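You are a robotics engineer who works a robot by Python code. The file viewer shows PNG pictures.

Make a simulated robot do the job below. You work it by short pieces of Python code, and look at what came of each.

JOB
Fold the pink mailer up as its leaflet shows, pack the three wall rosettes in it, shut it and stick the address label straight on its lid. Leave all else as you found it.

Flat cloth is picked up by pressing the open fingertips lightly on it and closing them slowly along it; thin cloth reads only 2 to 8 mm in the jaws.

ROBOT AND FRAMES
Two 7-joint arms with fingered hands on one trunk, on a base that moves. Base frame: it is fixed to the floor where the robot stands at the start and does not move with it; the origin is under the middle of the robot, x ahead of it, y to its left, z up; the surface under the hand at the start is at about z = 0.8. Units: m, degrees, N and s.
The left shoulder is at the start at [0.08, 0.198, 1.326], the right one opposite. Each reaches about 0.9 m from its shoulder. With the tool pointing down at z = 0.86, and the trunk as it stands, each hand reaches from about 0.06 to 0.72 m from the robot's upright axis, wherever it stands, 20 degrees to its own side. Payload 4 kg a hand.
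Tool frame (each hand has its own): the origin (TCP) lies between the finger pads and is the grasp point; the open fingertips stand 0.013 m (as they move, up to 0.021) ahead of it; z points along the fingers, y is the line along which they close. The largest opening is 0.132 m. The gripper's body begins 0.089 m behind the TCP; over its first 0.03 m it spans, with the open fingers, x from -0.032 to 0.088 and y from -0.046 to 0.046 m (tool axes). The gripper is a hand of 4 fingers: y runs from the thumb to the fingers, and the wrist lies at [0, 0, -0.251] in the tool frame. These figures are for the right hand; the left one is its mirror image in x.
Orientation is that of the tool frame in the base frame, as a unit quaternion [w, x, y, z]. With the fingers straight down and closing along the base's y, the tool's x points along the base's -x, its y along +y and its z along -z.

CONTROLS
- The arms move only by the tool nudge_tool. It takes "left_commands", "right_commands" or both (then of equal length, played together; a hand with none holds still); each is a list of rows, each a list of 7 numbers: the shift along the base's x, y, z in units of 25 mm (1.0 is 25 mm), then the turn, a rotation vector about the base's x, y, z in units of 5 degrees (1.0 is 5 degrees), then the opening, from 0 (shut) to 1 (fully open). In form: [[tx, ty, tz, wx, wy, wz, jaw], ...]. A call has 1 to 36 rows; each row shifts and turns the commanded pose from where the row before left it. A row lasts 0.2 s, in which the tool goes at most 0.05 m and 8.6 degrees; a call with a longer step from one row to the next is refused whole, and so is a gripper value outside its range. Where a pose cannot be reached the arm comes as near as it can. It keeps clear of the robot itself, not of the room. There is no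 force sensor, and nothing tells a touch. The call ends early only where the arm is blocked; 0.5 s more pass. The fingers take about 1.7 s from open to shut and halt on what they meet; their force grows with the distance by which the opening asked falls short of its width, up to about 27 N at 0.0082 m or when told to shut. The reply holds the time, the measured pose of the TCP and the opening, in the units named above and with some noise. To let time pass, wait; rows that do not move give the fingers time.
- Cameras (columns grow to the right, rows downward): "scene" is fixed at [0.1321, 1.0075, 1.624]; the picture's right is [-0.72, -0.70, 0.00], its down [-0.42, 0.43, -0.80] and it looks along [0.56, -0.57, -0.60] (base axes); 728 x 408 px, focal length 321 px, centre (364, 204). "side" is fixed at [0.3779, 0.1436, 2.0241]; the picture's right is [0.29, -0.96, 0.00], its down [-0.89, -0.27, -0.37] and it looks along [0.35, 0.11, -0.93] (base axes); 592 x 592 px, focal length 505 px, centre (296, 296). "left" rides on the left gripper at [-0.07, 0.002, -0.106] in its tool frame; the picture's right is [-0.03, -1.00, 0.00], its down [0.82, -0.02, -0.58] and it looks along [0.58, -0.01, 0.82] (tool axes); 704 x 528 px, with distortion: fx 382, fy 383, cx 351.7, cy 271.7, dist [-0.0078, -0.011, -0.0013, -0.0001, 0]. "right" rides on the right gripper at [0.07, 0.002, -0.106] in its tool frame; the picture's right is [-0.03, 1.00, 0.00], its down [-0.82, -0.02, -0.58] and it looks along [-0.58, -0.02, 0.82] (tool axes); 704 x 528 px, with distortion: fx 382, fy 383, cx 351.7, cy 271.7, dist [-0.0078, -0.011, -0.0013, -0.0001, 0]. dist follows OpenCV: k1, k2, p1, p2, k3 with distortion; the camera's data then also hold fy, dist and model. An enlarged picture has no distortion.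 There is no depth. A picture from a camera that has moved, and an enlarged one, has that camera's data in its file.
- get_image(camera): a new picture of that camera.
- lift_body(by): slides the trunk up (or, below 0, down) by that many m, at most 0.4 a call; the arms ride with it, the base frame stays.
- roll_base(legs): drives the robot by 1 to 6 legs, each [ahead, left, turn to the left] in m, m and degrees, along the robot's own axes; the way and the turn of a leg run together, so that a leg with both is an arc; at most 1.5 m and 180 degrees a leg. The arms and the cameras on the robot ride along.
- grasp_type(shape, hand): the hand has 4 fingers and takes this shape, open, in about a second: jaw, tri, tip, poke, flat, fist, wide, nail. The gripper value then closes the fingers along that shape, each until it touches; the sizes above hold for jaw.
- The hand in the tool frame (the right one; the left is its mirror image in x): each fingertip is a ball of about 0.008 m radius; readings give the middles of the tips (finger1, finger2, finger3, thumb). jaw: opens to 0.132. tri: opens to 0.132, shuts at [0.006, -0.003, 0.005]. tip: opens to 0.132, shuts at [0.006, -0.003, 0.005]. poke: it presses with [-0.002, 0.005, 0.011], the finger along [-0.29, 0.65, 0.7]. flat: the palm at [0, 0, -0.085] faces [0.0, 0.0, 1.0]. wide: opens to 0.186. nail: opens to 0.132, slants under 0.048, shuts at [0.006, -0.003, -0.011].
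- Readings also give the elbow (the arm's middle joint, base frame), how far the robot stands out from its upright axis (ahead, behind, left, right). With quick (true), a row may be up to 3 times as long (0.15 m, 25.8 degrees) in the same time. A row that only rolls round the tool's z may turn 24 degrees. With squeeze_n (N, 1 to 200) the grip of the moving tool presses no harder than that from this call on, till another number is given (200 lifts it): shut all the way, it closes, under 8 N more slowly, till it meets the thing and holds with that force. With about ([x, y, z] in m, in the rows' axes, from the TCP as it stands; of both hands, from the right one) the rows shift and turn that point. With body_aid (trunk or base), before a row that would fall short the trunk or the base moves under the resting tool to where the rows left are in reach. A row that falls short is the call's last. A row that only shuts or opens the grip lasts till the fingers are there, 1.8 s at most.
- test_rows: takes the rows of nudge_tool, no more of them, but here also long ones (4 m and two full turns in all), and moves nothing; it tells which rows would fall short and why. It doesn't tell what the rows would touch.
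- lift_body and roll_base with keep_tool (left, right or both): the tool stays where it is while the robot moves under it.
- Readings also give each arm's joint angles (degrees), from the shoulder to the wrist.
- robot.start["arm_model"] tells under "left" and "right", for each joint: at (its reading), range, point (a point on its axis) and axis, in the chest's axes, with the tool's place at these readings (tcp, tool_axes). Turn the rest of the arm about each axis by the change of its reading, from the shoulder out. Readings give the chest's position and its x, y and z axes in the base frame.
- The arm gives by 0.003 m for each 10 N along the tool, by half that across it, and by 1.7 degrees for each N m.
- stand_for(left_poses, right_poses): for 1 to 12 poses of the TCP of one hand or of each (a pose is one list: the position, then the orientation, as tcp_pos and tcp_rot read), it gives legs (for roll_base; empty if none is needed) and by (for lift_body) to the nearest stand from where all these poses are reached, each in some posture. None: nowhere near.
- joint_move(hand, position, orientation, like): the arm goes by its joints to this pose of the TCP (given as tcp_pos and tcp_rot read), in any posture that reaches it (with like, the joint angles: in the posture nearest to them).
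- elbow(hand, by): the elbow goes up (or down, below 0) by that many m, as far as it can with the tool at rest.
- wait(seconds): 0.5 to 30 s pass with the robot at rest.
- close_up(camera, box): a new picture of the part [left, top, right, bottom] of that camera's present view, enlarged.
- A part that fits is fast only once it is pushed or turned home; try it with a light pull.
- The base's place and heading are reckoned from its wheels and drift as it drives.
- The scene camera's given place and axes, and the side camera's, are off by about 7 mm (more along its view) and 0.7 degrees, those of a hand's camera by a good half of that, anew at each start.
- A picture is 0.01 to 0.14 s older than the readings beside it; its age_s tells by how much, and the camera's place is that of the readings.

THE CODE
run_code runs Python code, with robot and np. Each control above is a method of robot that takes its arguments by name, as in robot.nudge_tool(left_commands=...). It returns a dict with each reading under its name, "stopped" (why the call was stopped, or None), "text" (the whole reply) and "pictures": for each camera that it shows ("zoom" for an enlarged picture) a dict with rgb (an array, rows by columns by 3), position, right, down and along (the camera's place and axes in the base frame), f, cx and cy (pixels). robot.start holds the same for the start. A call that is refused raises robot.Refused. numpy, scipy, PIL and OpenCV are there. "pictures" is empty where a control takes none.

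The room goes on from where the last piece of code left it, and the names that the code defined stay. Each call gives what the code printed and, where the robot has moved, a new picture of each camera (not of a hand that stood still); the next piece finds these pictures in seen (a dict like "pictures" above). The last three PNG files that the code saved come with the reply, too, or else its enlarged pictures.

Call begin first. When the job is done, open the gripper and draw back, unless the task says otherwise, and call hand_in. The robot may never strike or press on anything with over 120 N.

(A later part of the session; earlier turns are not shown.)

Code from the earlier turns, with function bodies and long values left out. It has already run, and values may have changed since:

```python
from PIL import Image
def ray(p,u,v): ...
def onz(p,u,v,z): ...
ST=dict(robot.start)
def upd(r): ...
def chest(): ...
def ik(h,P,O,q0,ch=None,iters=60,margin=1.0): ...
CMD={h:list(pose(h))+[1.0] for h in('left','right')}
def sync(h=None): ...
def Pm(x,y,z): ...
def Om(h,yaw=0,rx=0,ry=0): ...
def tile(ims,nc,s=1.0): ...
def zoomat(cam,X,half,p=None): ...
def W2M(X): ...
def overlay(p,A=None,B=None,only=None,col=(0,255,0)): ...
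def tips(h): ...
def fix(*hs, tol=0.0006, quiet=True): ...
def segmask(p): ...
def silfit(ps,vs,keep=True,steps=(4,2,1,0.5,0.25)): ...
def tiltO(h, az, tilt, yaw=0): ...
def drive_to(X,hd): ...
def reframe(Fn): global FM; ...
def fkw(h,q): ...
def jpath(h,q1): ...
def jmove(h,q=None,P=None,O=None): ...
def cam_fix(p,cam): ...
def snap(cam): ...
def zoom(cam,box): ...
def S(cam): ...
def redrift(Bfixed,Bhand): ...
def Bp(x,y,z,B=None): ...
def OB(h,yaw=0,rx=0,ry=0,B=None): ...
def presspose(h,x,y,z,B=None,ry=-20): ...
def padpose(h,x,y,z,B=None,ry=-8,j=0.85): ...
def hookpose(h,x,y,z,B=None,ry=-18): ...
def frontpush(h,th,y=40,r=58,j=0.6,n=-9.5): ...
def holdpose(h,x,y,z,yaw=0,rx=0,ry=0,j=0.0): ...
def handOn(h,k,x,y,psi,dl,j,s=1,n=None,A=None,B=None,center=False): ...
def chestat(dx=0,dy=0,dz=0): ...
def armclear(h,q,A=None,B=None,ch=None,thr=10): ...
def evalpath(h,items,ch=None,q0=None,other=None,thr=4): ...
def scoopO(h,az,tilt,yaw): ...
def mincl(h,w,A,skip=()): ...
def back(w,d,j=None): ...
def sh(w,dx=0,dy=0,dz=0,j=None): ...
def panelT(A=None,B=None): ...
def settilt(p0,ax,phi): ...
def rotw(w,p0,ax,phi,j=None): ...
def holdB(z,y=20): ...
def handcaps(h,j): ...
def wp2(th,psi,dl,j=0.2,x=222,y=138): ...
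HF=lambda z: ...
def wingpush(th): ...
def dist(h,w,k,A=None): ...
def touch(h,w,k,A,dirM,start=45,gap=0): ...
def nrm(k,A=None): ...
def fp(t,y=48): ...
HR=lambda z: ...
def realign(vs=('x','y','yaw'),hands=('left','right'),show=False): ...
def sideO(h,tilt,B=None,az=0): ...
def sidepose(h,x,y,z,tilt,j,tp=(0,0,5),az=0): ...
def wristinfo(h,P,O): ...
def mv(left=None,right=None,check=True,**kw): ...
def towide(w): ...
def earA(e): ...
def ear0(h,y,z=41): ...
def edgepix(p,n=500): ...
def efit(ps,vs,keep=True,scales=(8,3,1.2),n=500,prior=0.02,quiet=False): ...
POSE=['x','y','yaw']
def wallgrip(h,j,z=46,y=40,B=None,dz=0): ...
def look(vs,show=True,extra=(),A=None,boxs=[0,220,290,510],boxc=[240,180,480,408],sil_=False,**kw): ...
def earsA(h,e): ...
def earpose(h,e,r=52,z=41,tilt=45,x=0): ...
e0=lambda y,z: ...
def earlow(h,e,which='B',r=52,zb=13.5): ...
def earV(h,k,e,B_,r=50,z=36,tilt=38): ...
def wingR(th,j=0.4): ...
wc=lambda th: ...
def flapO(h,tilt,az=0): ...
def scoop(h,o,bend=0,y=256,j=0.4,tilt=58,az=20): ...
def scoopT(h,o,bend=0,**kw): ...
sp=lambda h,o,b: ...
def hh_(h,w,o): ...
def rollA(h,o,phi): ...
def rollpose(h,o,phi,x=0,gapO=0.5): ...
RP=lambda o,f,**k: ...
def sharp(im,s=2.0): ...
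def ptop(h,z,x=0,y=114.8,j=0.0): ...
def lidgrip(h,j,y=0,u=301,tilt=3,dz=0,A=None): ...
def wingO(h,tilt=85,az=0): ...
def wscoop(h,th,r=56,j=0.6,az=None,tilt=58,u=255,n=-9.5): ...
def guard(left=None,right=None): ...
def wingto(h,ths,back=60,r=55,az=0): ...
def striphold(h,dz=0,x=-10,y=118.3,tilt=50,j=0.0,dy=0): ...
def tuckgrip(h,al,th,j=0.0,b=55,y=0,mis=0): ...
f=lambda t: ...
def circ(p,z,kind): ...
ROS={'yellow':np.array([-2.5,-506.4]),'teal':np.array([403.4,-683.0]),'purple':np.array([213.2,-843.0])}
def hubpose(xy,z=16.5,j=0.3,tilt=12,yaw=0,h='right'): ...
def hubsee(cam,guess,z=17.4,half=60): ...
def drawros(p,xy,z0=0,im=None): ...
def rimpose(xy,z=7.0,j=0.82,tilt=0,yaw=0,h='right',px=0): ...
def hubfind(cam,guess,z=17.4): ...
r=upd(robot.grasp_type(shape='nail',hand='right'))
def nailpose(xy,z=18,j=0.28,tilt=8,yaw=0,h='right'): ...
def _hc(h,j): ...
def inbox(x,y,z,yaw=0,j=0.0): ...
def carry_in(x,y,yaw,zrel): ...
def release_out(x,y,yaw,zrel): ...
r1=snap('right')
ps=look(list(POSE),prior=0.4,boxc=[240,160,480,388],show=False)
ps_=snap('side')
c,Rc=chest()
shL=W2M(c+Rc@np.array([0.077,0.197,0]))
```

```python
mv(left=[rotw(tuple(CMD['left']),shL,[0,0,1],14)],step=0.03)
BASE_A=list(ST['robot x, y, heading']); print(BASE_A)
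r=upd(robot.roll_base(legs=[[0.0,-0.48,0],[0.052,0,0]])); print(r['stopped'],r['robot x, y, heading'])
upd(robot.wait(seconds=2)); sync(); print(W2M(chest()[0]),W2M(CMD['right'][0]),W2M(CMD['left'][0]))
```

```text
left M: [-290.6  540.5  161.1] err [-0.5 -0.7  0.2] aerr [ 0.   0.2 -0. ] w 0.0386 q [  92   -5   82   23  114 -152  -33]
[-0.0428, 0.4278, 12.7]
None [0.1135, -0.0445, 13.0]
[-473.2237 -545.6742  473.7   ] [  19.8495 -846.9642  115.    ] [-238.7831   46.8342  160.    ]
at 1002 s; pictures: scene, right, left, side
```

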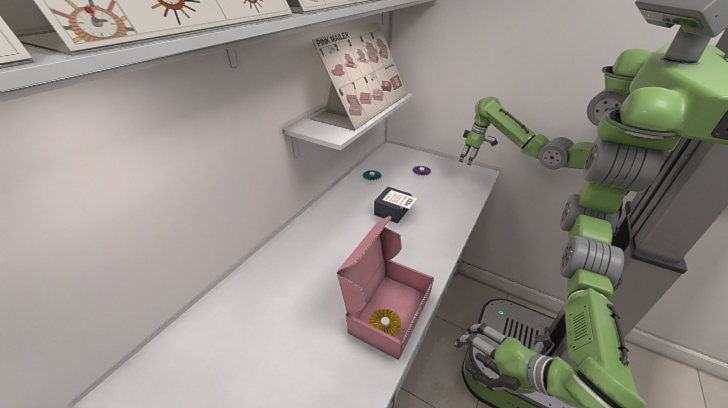

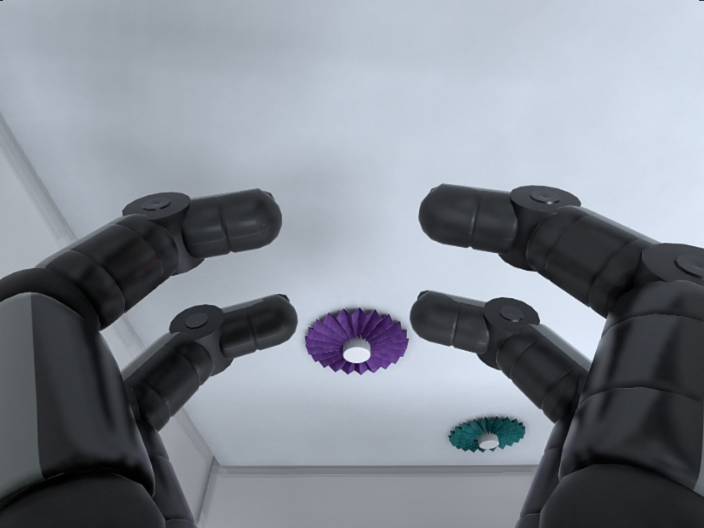

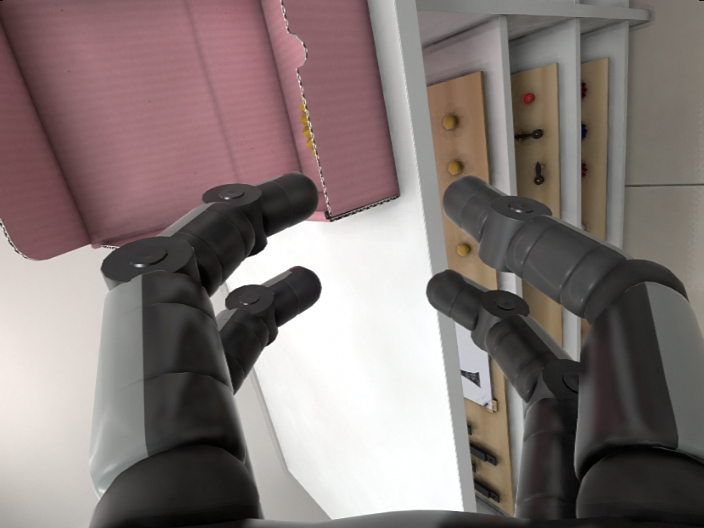

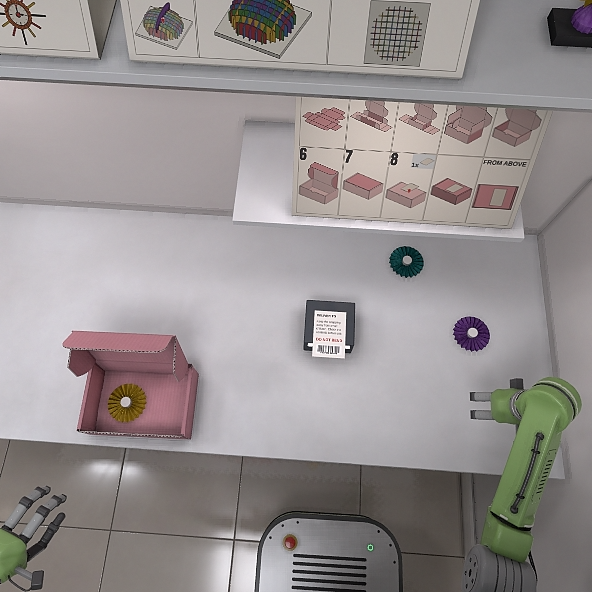

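```python
p=snap('right'); print('purple',W2M(onz(p,357,353,0.8174)),'teal',W2M(onz(p,489,443,0.8174)))
r=upd(robot.grasp_type(shape='jaw',hand='right')); CMD['right'][2]=1.0
wa=hubpose((170,-690),100,j=0.33,tilt=40)
evalpath('right',[('a',wa,None)])
mv(right=[wa],step=0.025,squeeze_n=200)
r=upd(robot.lift_body(by=-0.11,keep_tool='right')); print(r['stopped']); upd(robot.wait(seconds=1)); sync(); print(W2M(chest()[0]),W2M(CMD['right'][0]))
wb=hubpose(ROS['teal']+[-55,0],65,j=0.33,tilt=50)
evalpath('right',[('b',wb,None),('c',hubpose(ROS['teal'],17,j=0.33,tilt=50),None)],thr=30)
mv(right=[wb],step=0.02); fix('right')
p=snap('right'); Image.fromarray(drawros(p,ROS['teal'])).save('a.png')
```

```text
purple [ 212.4523 -843.0842   17.4   ] teal [ 400.3421 -684.793    17.4   ]
a [-7, -11, 61, 61, 20, -85, -58] ok {}  
right M: [ 180.4 -690.1  113.7] err [-0.2 -0.1 -1.7] aerr [0.1 0.1 0.4] w 0.0421 q [ -6 -13  64  60  20 -85 -59]
None
[-472.4741 -546.4539  375.4   ] [ 180.1141 -690.5149  113.5   ]
b [-6, 31, 38, 36, 11, -64, -65] ok {}  
c [-5, 61, 7, 17, 3, -40, -69] ok {'table': ('tip++', 8.8)}  
right M: [ 355.6 -685.2   83. ] err [-0.6 -2.2  1. ] aerr [ 0.1 -0.1 -0.1] w 0.0429 q [ -5  30  39  38  12 -66 -65]
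at 1013 s; pictures: scene, right, left, side, a.png
```

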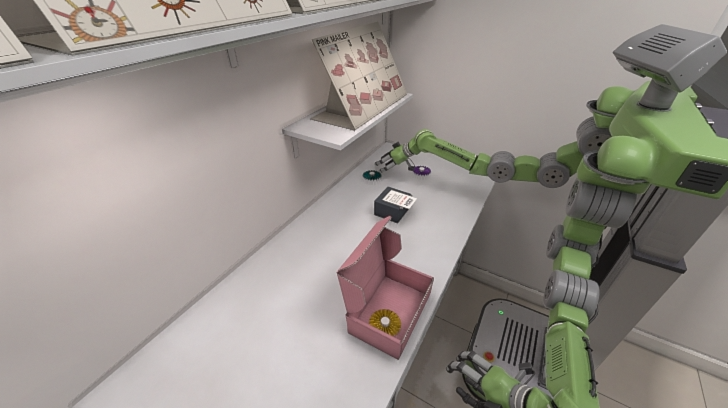

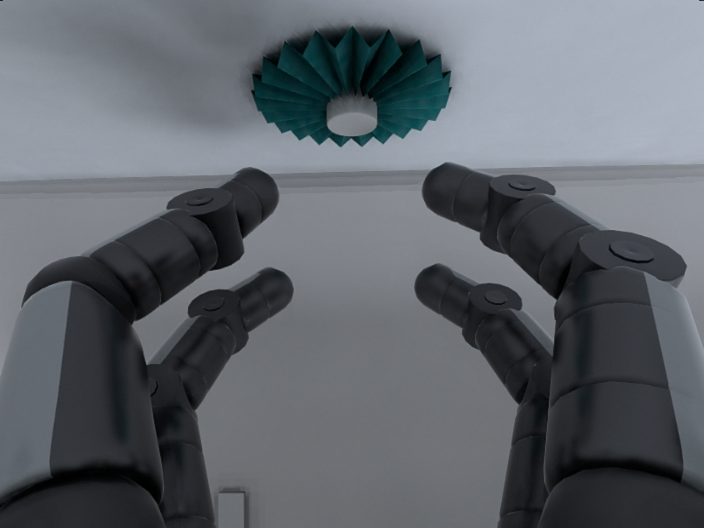

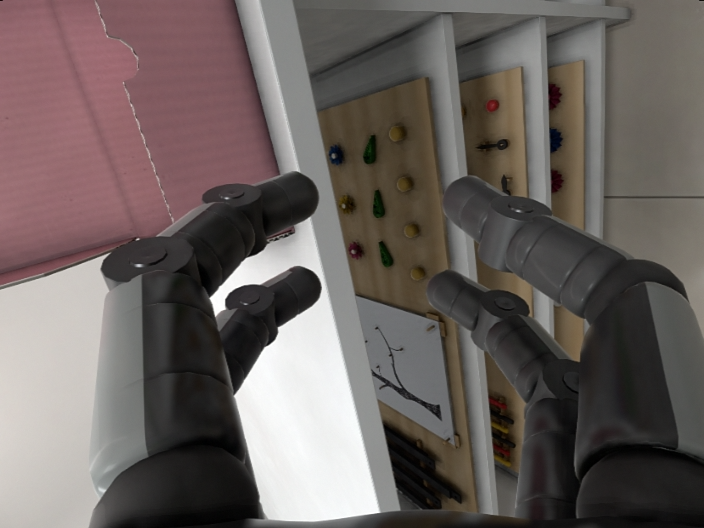

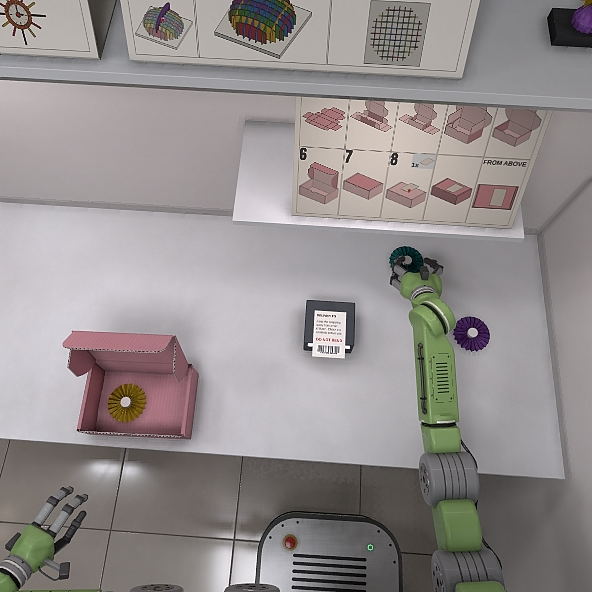

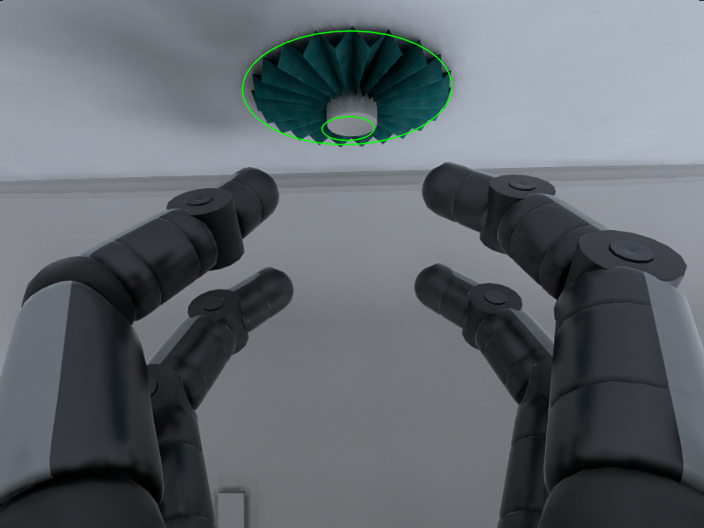

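```python
xy=np.array([401.0,-681.5])
mv(right=[hubpose(xy+[-8,0],34,j=0.33,tilt=52),hubpose(xy,22,j=0.33,tilt=52)],step=0.01); fix('right')
print(tips('right').round(1))
p=snap('right'); a=zoomat('side',Pm(*xy,15),35); b=zoomat('scene',Pm(*xy,15),14)
tile([p['rgb'],a['rgb'],b['rgb']],2).save('a.png')
```

```text
right M: [ 407.8 -682.2   38.4] err [-0.4 -0.7 -0.9] aerr [ 0.   0.1 -0.2] w 0.0429 q [ -5  50  17  24   5 -46 -68]
[[ 400.  -649.7   22.9]
 [ 422.2 -649.8   51.7]
 [ 422.3 -709.7   50.7]
 [ 400.7 -710.1   21.4]]
at 1017 s; pictures: scene, right, side, a.png
```

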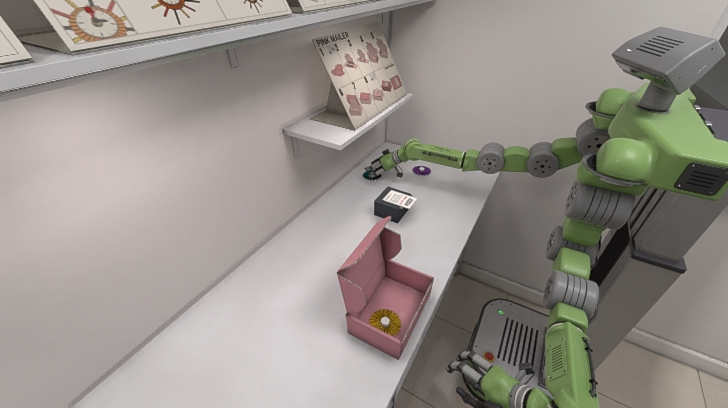

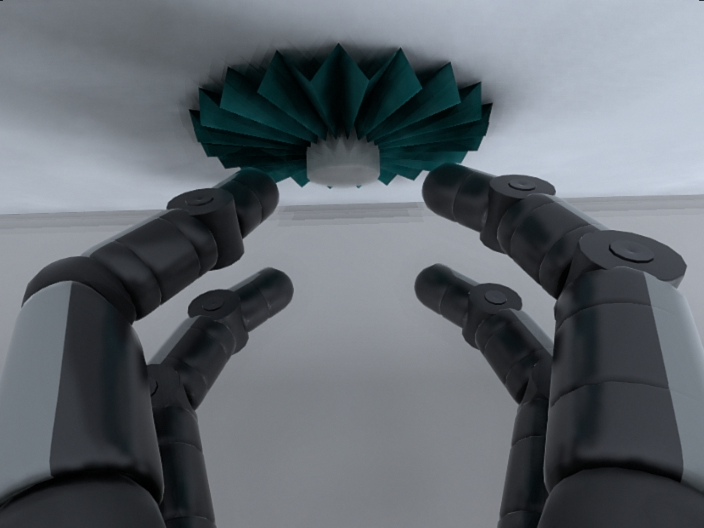

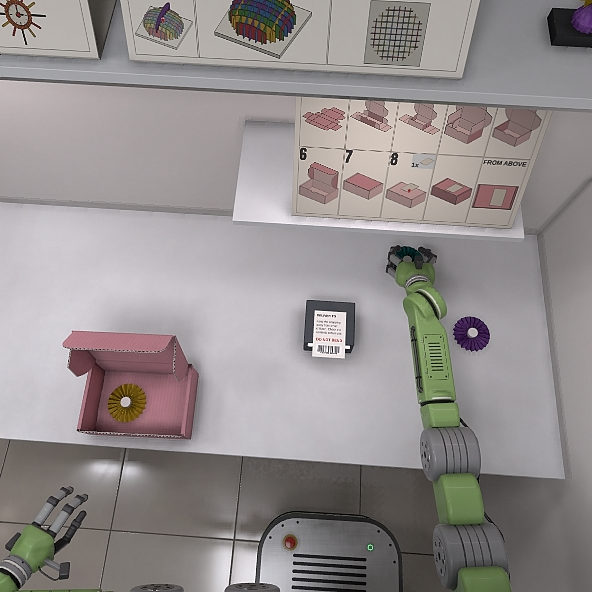

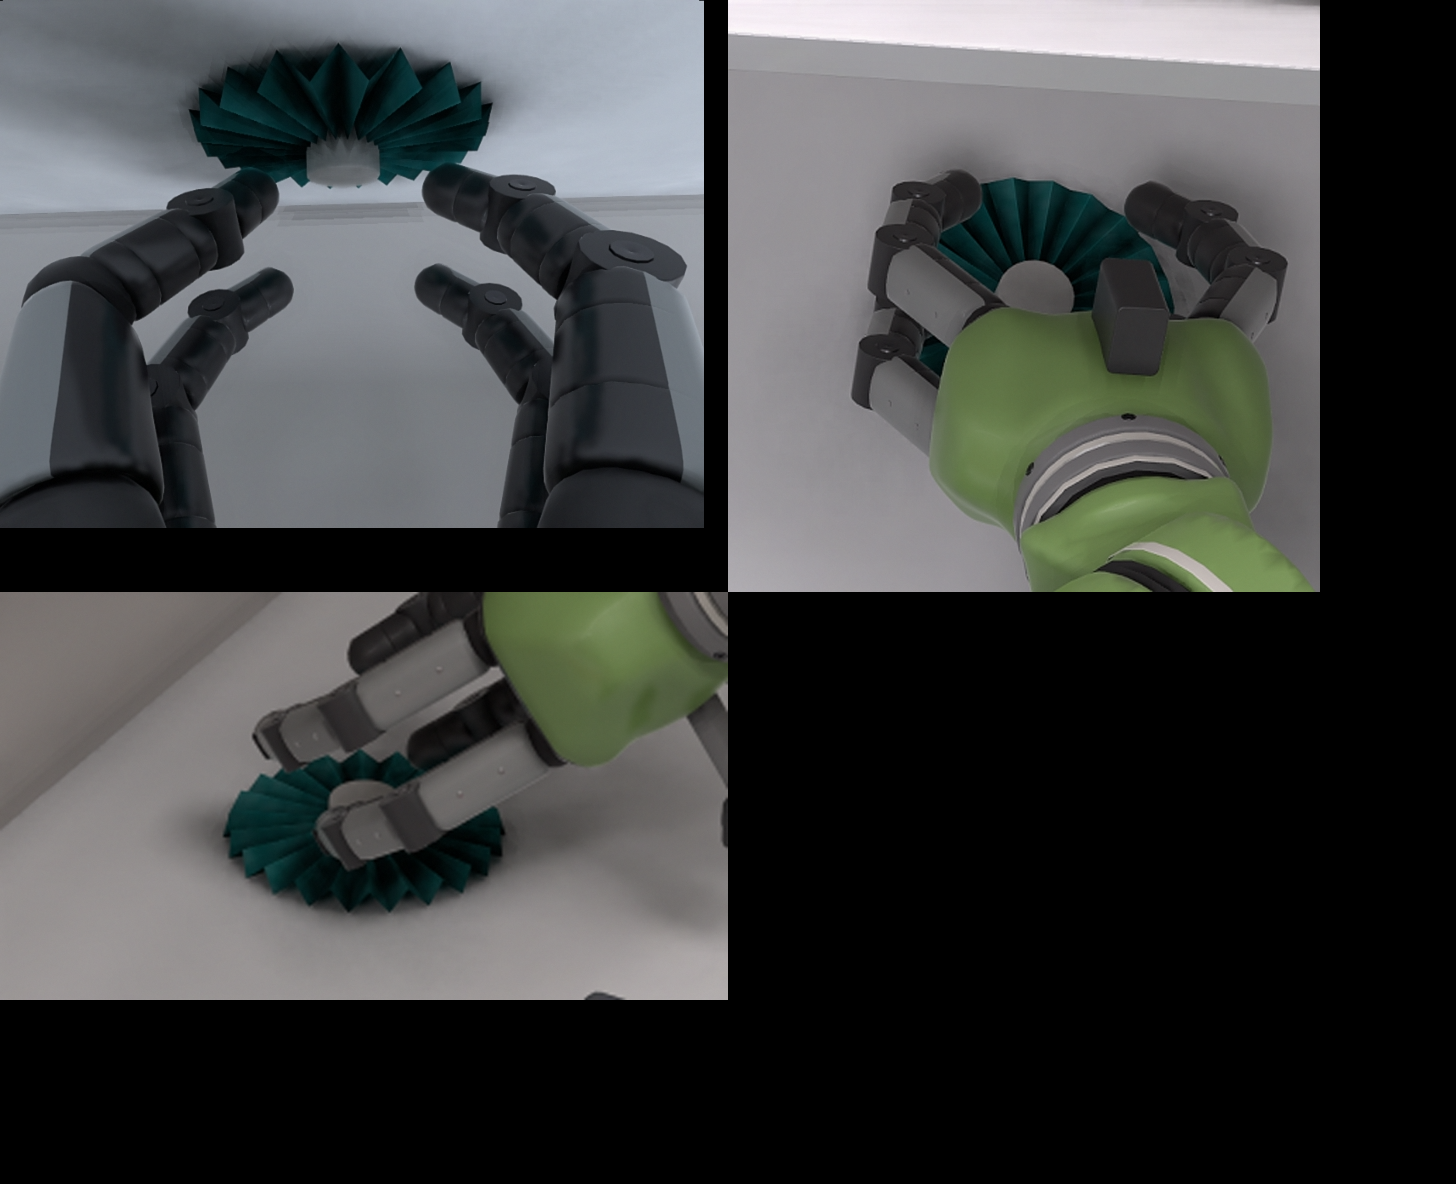

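```python
o,d=ray(p,343,172); Xh=o+d/np.dot(d,p['along'])*382*0.0232/74; print(W2M(Xh))
xy=np.array([406.0,-682.0])
mv(right=[hubpose(xy,16.5,j=0.33,tilt=52)],step=0.003); upd(robot.wait(seconds=0.5)); print(tips('right')[[0,3]].round(1))
mv(right=[hubpose(xy,16.5,j=0.0,tilt=52)],jstep=1,squeeze_n=4); upd(robot.wait(seconds=1)); print(tips('right')[[0,3]].round(1))
mv(right=[hubpose(xy+[-60,0],17,j=0.0,tilt=50)],step=0.008); print(tips('right')[[0,3]].round(1))
```

```text
[ 401.8619 -683.3438   14.1168]
right M: [ 412.2 -679.2   35.5] err [-1.   2.8  1.7] aerr [ 0.   0.1 -0.2] w 0.0429 q [ -5  53  14  22   4 -44 -68]
[[ 404.9 -648.8   18.3]
 [ 405.6 -709.2   16.8]]
right M: [ 412.3 -679.2   35.5] err [-0.8  2.8  1.7] aerr [ 0.   0.1 -0.2] w 0.0136 q [ -5  53  14  22   4 -44 -68]
[[ 404.3 -661.2   18.7]
 [ 404.  -694.    17.5]]
right M: [ 352.6 -680.3   36. ] err [-1.2  1.7  2. ] aerr [-0.1  0.  -0.1] w 0.0 q [ -6  29  35  37   9 -60 -65]
[[ 345.  -671.6   19.7]
 [ 344.4 -684.2   17.9]]
at 1023 s; pictures: scene, right, side
```

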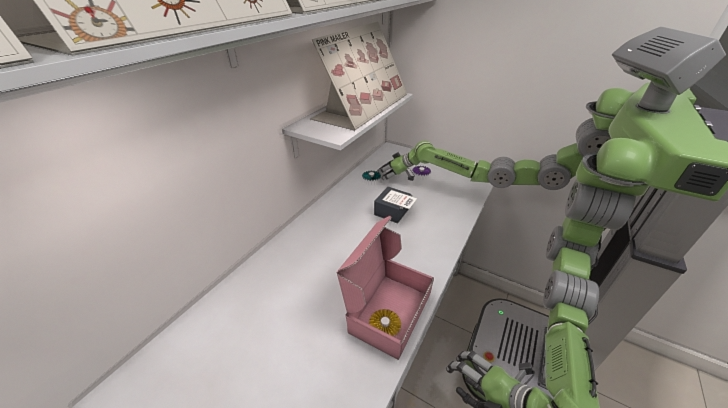

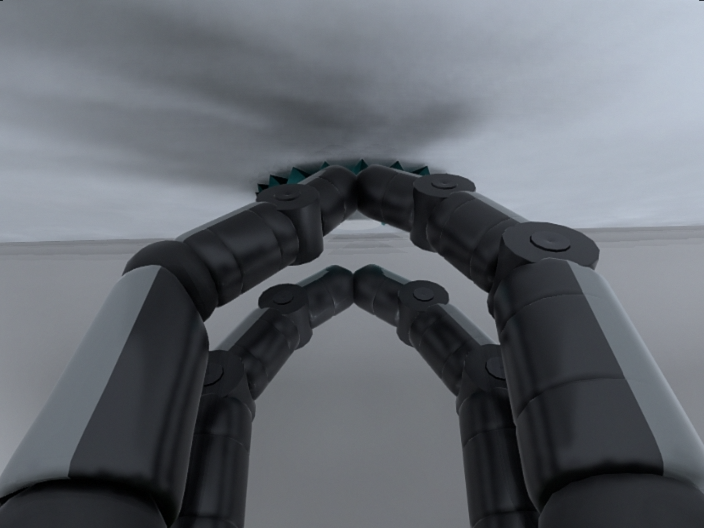

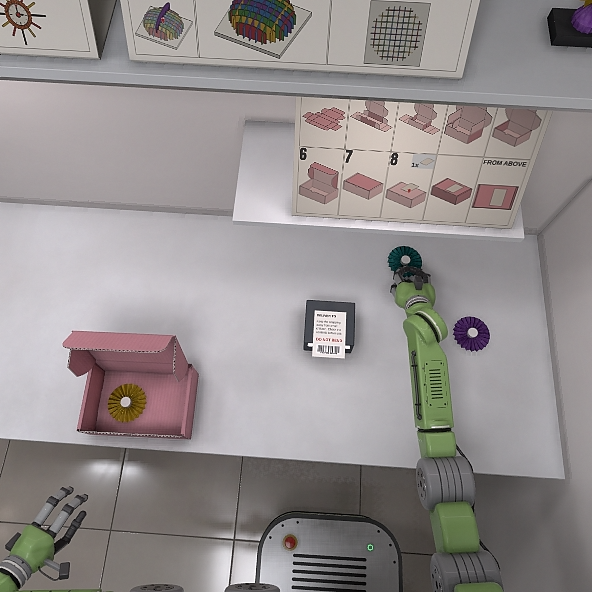

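```python
mv(right=[hubpose(xy+[-60,0],30,j=0.36,tilt=50)],step=0.008,jstep=0.4,squeeze_n=200,quiet=True)
zt=zoom('side',[371,226,441,296]); print(circ(zt,5,0))
upd(robot.lift_body(by=-0.03,keep_tool='right')); upd(robot.wait(seconds=1)); sync()
xy=np.array([405.0,-679.5])
evalpath('right',[('c',hubpose(xy+[24,0],19,j=0.36,tilt=52),None)],thr=30)
mv(right=[hubpose(xy+[-20,0],30,j=0.36,tilt=52),hubpose(xy+[24,0],24,j=0.36,tilt=52)],step=0.01); fix('right')
p=snap('right'); print(tips('right')[[0,3]].round(1))
mv(right=[hubpose(xy+[24,0],19,j=0.36,tilt=52)],step=0.003); upd(robot.wait(seconds=0.5)); print(tips('right')[[0,3]].round(1))
```

```text
(404.0, -678.7, 94.3)
c [-5, 77, -12, 19, 1, -37, -69] E3 {'table': ('tip++', 10.8)}  
right M: [ 437.5 -680.2   42.2] err [ 1.3 -0.7  0.9] aerr [ 0.  -0.2 -0.2] w 0.0477 q [ -5  73  -2  13   1 -38 -69]
[[ 428.9 -646.7   23.3]
 [ 427.8 -710.7   22.7]]
right M: [ 435.3 -679.5   35.5] err [-0.9 -0.  -0.8] aerr [ 0.   0.  -0.2] w 0.0477 q [ -5  71  -2  17   2 -40 -69]
[[ 428.6 -647.6   17.8]
 [ 427.7 -711.6   17.2]]
at 1031 s; pictures: scene, right, left, side, 1360_zoom.png
```

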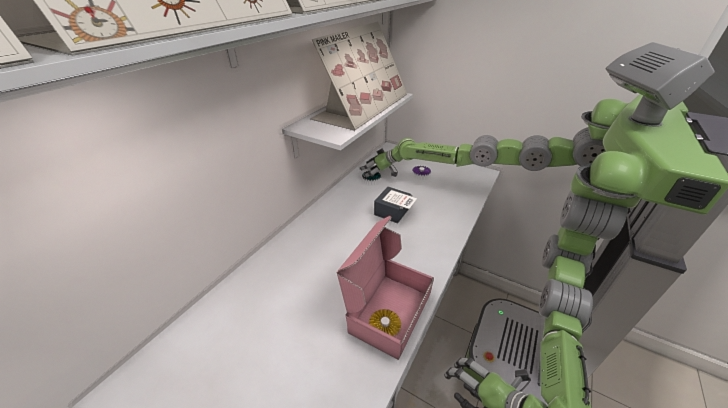

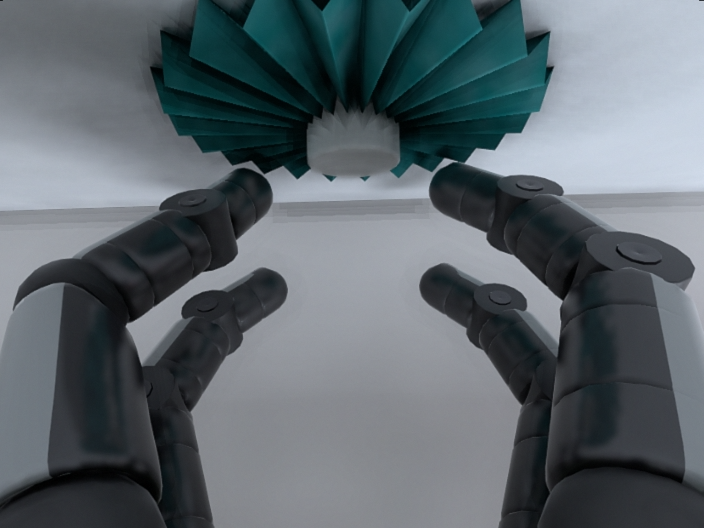

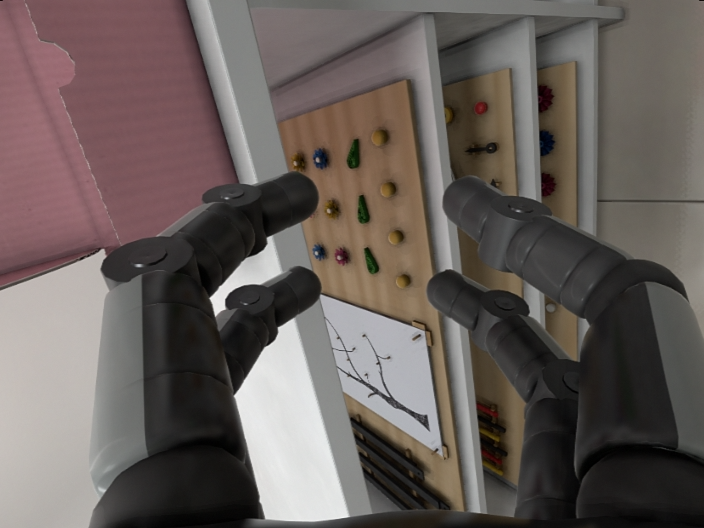

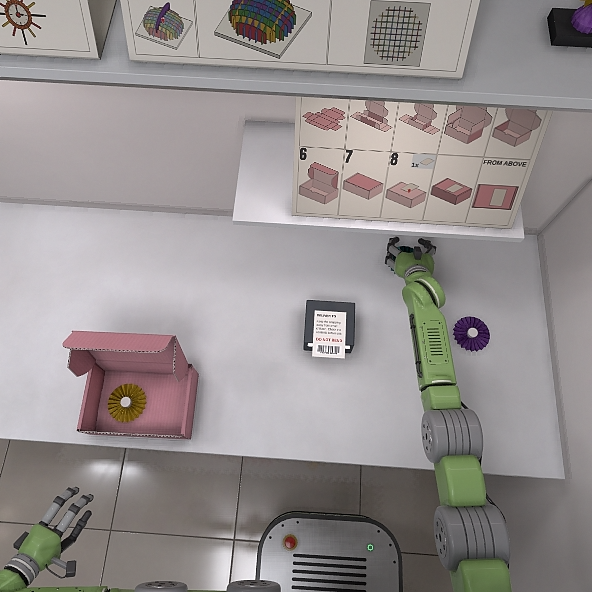

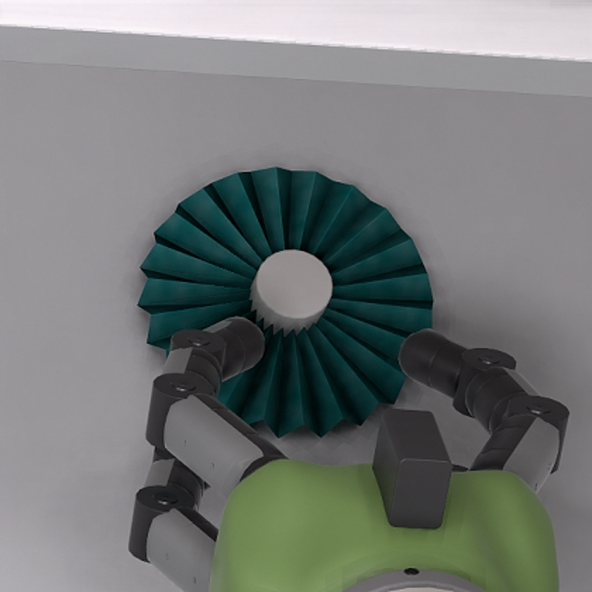

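```python
mv(right=[hubpose(xy+[24,0],19,j=0.08,tilt=52)],jstep=0.1); upd(robot.wait(seconds=0.5)); print(tips('right')[[0,3]].round(1))
mv(right=[hubpose(xy+[-10,0],18,j=0.08,tilt=51),hubpose(xy+[-50,0],17.5,j=0.08,tilt=50)],step=0.006); print(tips('right')[[0,3]].round(1))
```

```text
right M: [ 435.2 -679.5   35.4] err [-1.  -0.  -0.9] aerr [ 0.   0.  -0.2] w 0.0099 q [ -5  71  -2  17   2 -40 -69]
[[ 428.1 -666.4   19.1]
 [ 427.2 -692.8   17.3]]
right M: [ 360.6 -678.4   33.2] err [-2.2  1.1 -1.3] aerr [-0.2  0.1  0.3] w 0.0105 q [ -6  32  35  36  10 -62 -66]
[[ 352.7 -665.4   17.1]
 [ 351.9 -691.8   15.5]]
at 1037 s; pictures: scene, right, side
```

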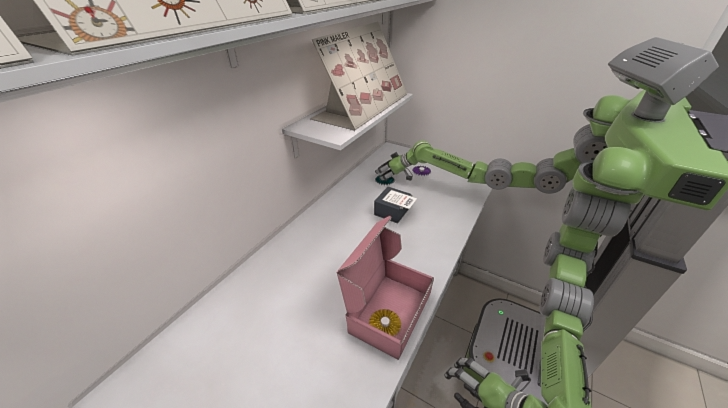

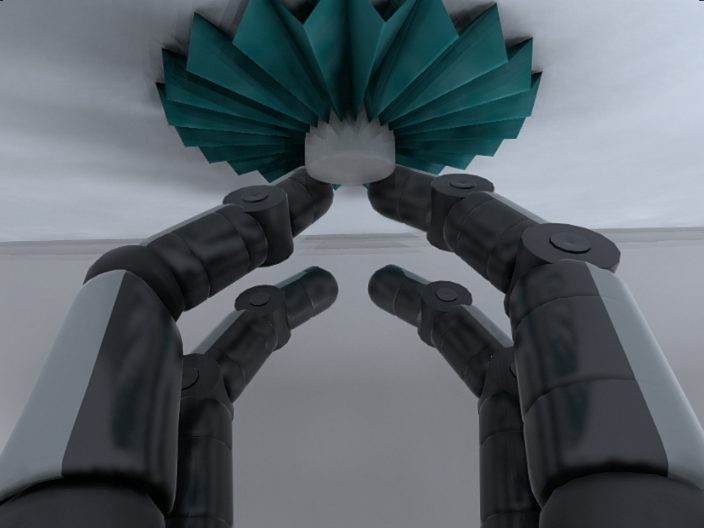

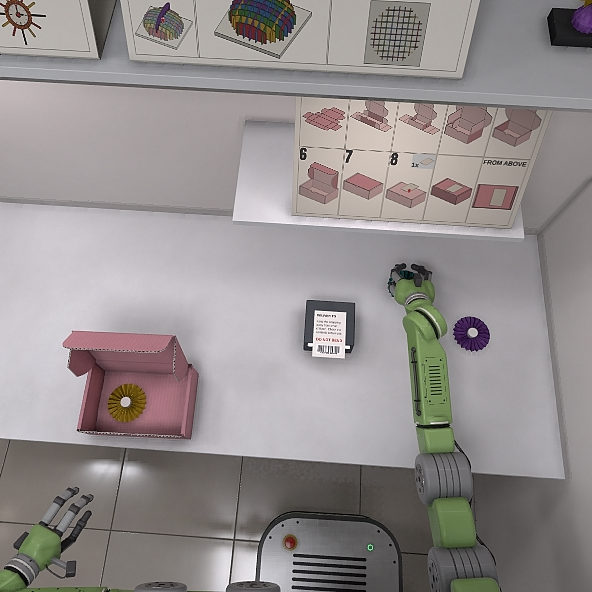

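```python
mv(right=[hubpose((280,-681),18.5,j=0.08,tilt=44),hubpose((190,-683),18.5,j=0.08,tilt=36)],step=0.01); print(tips('right')[[0,3]].round(1))
mv(right=[hubpose((195,-683),40,j=0.08,tilt=34),hubpose((180,-683),70,j=0.3,tilt=20)],step=0.01)
upd(robot.lift_body(by=0.08,keep_tool='right')); upd(robot.wait(seconds=1)); sync(); print(W2M(chest()[0]))
r=upd(robot.grasp_type(shape='nail',hand='right')); CMD['right'][2]=1.0
xy=np.array([176.0,-683.0])
mv(right=[nailpose(xy,52)],step=0.01,jstep=0.4); fix('right')
p=snap('right'); Image.fromarray(drawros(p,xy)).save('a.png')
```

```text
right M: [ 200.1 -681.2   32.1] err [-1.5  1.8 -1. ] aerr [-0.   0.   0.2] w 0.0108 q [  -7   -1   63   57   26 -100  -53]
[[ 187.7 -667.5   17.8]
 [ 188.2 -694.8   18. ]]
right M: [ 194.6 -682.1   78.9] err [-0.6  0.9 -2. ] aerr [0.2 0.2 0.2] w 0.0391 q [  -6   17   68   35   41 -124  -41]
[-472.2587 -545.4774  407.3   ]
right M: [ 195.8 -682.9   43.1] err [ 0.5  0.1 -0.5] aerr [-0.2 -0.1  0.1] w 0.0559 q [  -6   27   53   21   37 -114  -46]
at 1050 s; pictures: scene, right, left, side, a.png
```

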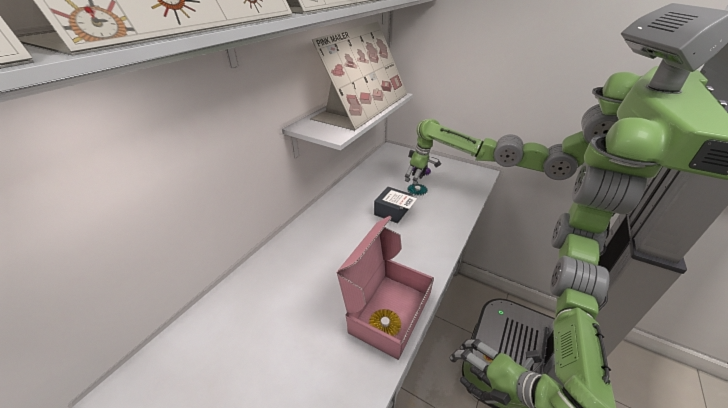

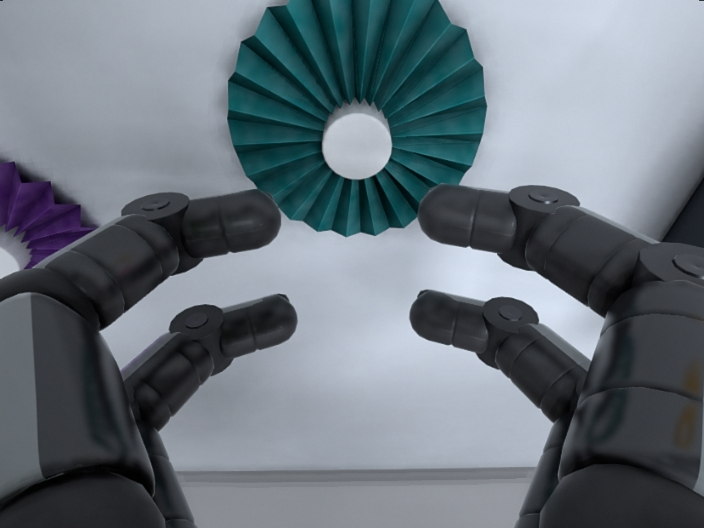

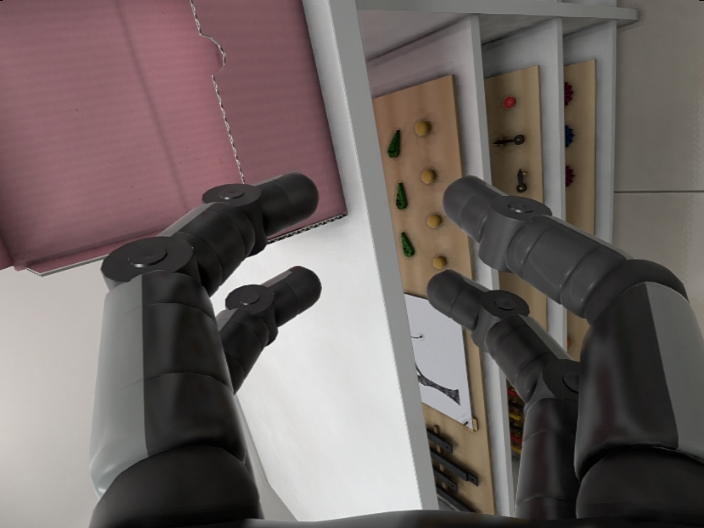

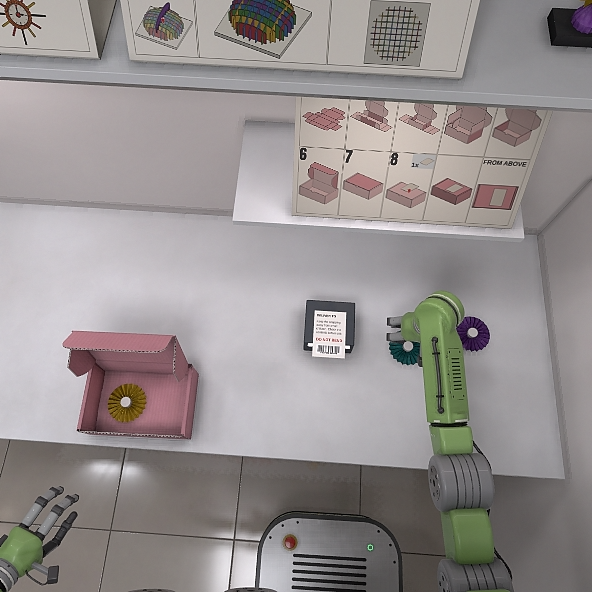

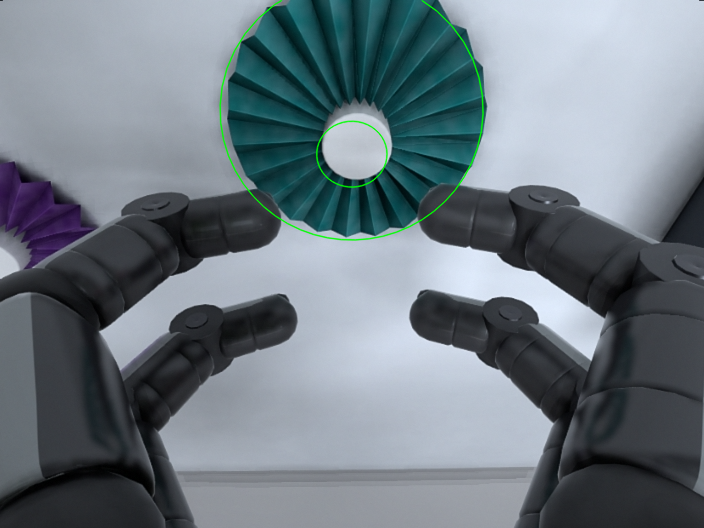

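```python
def pick(guess):
    xy,rad,p=hubfind('right',guess); print('hub',xy.round(1),round(rad,1)); assert 10<rad<13.5
    mv(right=[nailpose(xy,27)],step=0.008,quiet=True); fix('right')
    mv(right=[nailpose(xy,16.3)],step=0.003,quiet=True); upd(robot.wait(seconds=0.5)); T=tips('right')[[0,3]]; e=T.mean(0)-[*xy,16]; print('err',e.round(1))
    corr=xy.copy(); zc=16.3
    if abs(e[0])>1.6 or e[2]>1.0:
        corr=xy-[e[0],0]; zc=16.3-max(e[2]-0.3,0); mv(right=[nailpose(corr,zc)],step=0.003,quiet=True); upd(robot.wait(seconds=0.5)); print('err',(tips('right')[[0,3]].mean(0)-[*xy,16]).round(1))
    mv(right=[nailpose(corr,zc,j=0)],jstep=1,squeeze_n=5,quiet=True); upd(robot.wait(seconds=1)); T=tips('right'); print('sep',np.linalg.norm(T[0]-T[3]).round(1))
    mv(right=[nailpose(corr,36,j=0)],step=0.006,quiet=True); upd(robot.wait(seconds=0.6)); T=tips('right'); s_=np.linalg.norm(T[0]-T[3]); print('sep',s_.round(1)); return xy,s_
xy,s_=pick(xy+[-3,1.5])
r0=snap('right')
if s_>29:
    mv(right=[nailpose((20,-660),36,j=0),nailpose((-5,-480),36,j=0),nailpose((-5,-480),18,j=0)],step=0.015); upd(robot.wait(seconds=0.5))
    r1=snap('right')
    mv(right=[nailpose((-5,-480),18,j=0.28)],jstep=0.3); upd(robot.wait(seconds=0.5))
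    mv(right=[nailpose((-5,-480),55,j=0.28)],step=0.01)
    tile([r0['rgb'],r1['rgb']],2).save('a.png')
```

```text
hub [ 173.3 -681.1] 11.8
err [0.8 2.2 0.3]
sep 34.7
sep 35.0
right M: [  14.9 -480.7   12.5] err [ 0.6 -0.7  2.9] aerr [0.1 0.2 0.1] w 0.0079 q [ -35   -8   80   31   36 -120  -15]
right M: [  14.8 -480.1   11.6] err [ 0.4 -0.1  2. ] aerr [ 0.1  0.3 -0. ] w 0.0367 q [ -35   -8   80   31   36 -119  -15]
right M: [  15.7 -477.8   48.6] err [1.3 2.2 2. ] aerr [0.2 0.3 0. ] w 0.0368 q [ -35   -6   85   28   39 -124  -12]
at 1067 s; pictures: scene, right, side, a.png
```

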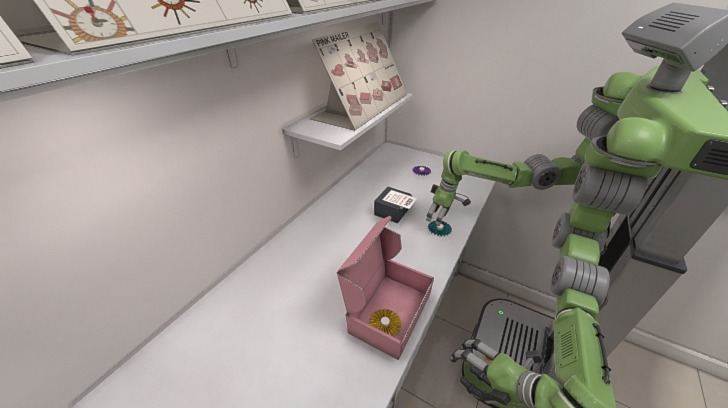

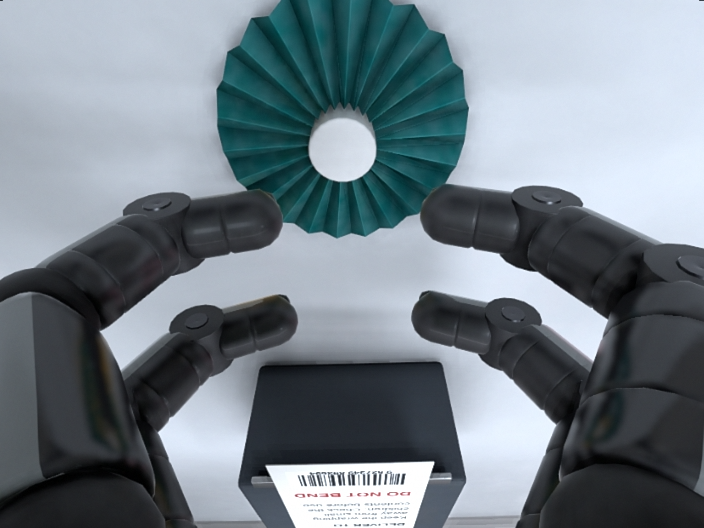

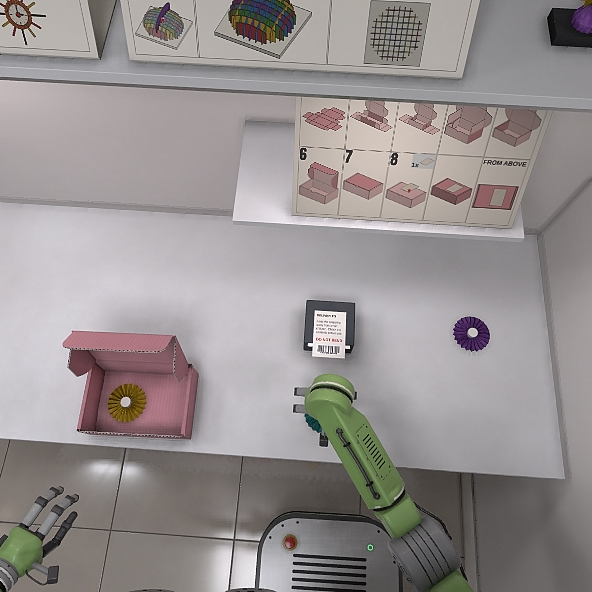

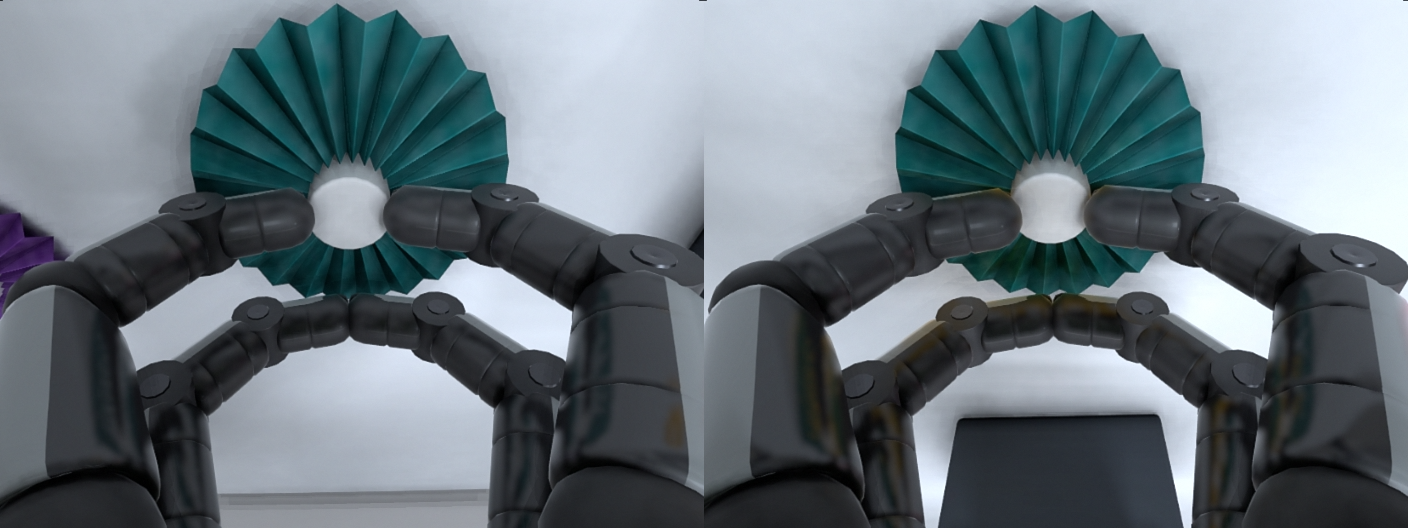

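```python
mv(right=[nailpose((10,-660),60),nailpose(ROS['purple'],52)],step=0.025); fix('right')
xy,s_=pick(ROS['purple'])
r0=snap('right')
if s_>29:
    mv(right=[nailpose((30,-720),36,j=0),nailpose((-5,-595),36,j=0),nailpose((-5,-595),18,j=0)],step=0.015); upd(robot.wait(seconds=0.5))
    r1=snap('right')
    mv(right=[nailpose((-5,-595),18,j=0.28)],jstep=0.3); upd(robot.wait(seconds=0.5))
    mv(right=[nailpose((-5,-595),55,j=0.28),nailpose((-5,-800),90,j=0.28)],step=0.015)
    tile([r0['rgb'],r1['rgb']],2).save('a.png')
```

```text
right M: [ 231.2 -842.5   46.6] err [-1.4  0.5  3. ] aerr [0.2 0.3 0. ] w 0.0368 q [  10   44   37   17   37 -110  -64]
hub [ 217.6 -843. ] 11.8
err [0.5 0.9 0.5]
sep 33.6
sep 33.6
right M: [  12.1 -595.    12. ] err [-2.3  0.   2.4] aerr [ 0.2 -0.2  0.1] w 0.0087 q [ -21  -25   87   45   41 -124  -26]
right M: [  14.  -593.1   10.1] err [-0.4  1.9  0.5] aerr [ 0.2 -0.2  0.1] w 0.0361 q [ -21  -25   87   45   40 -124  -26]
right M: [  13.6 -800.7   82.4] err [-0.8 -0.7  0.8] aerr [ 0.4 -0.1  0.1] w 0.0359 q [  10  -28   96   51   59 -145  -41]
at 1093 s; pictures: scene, right, side, a.png
```

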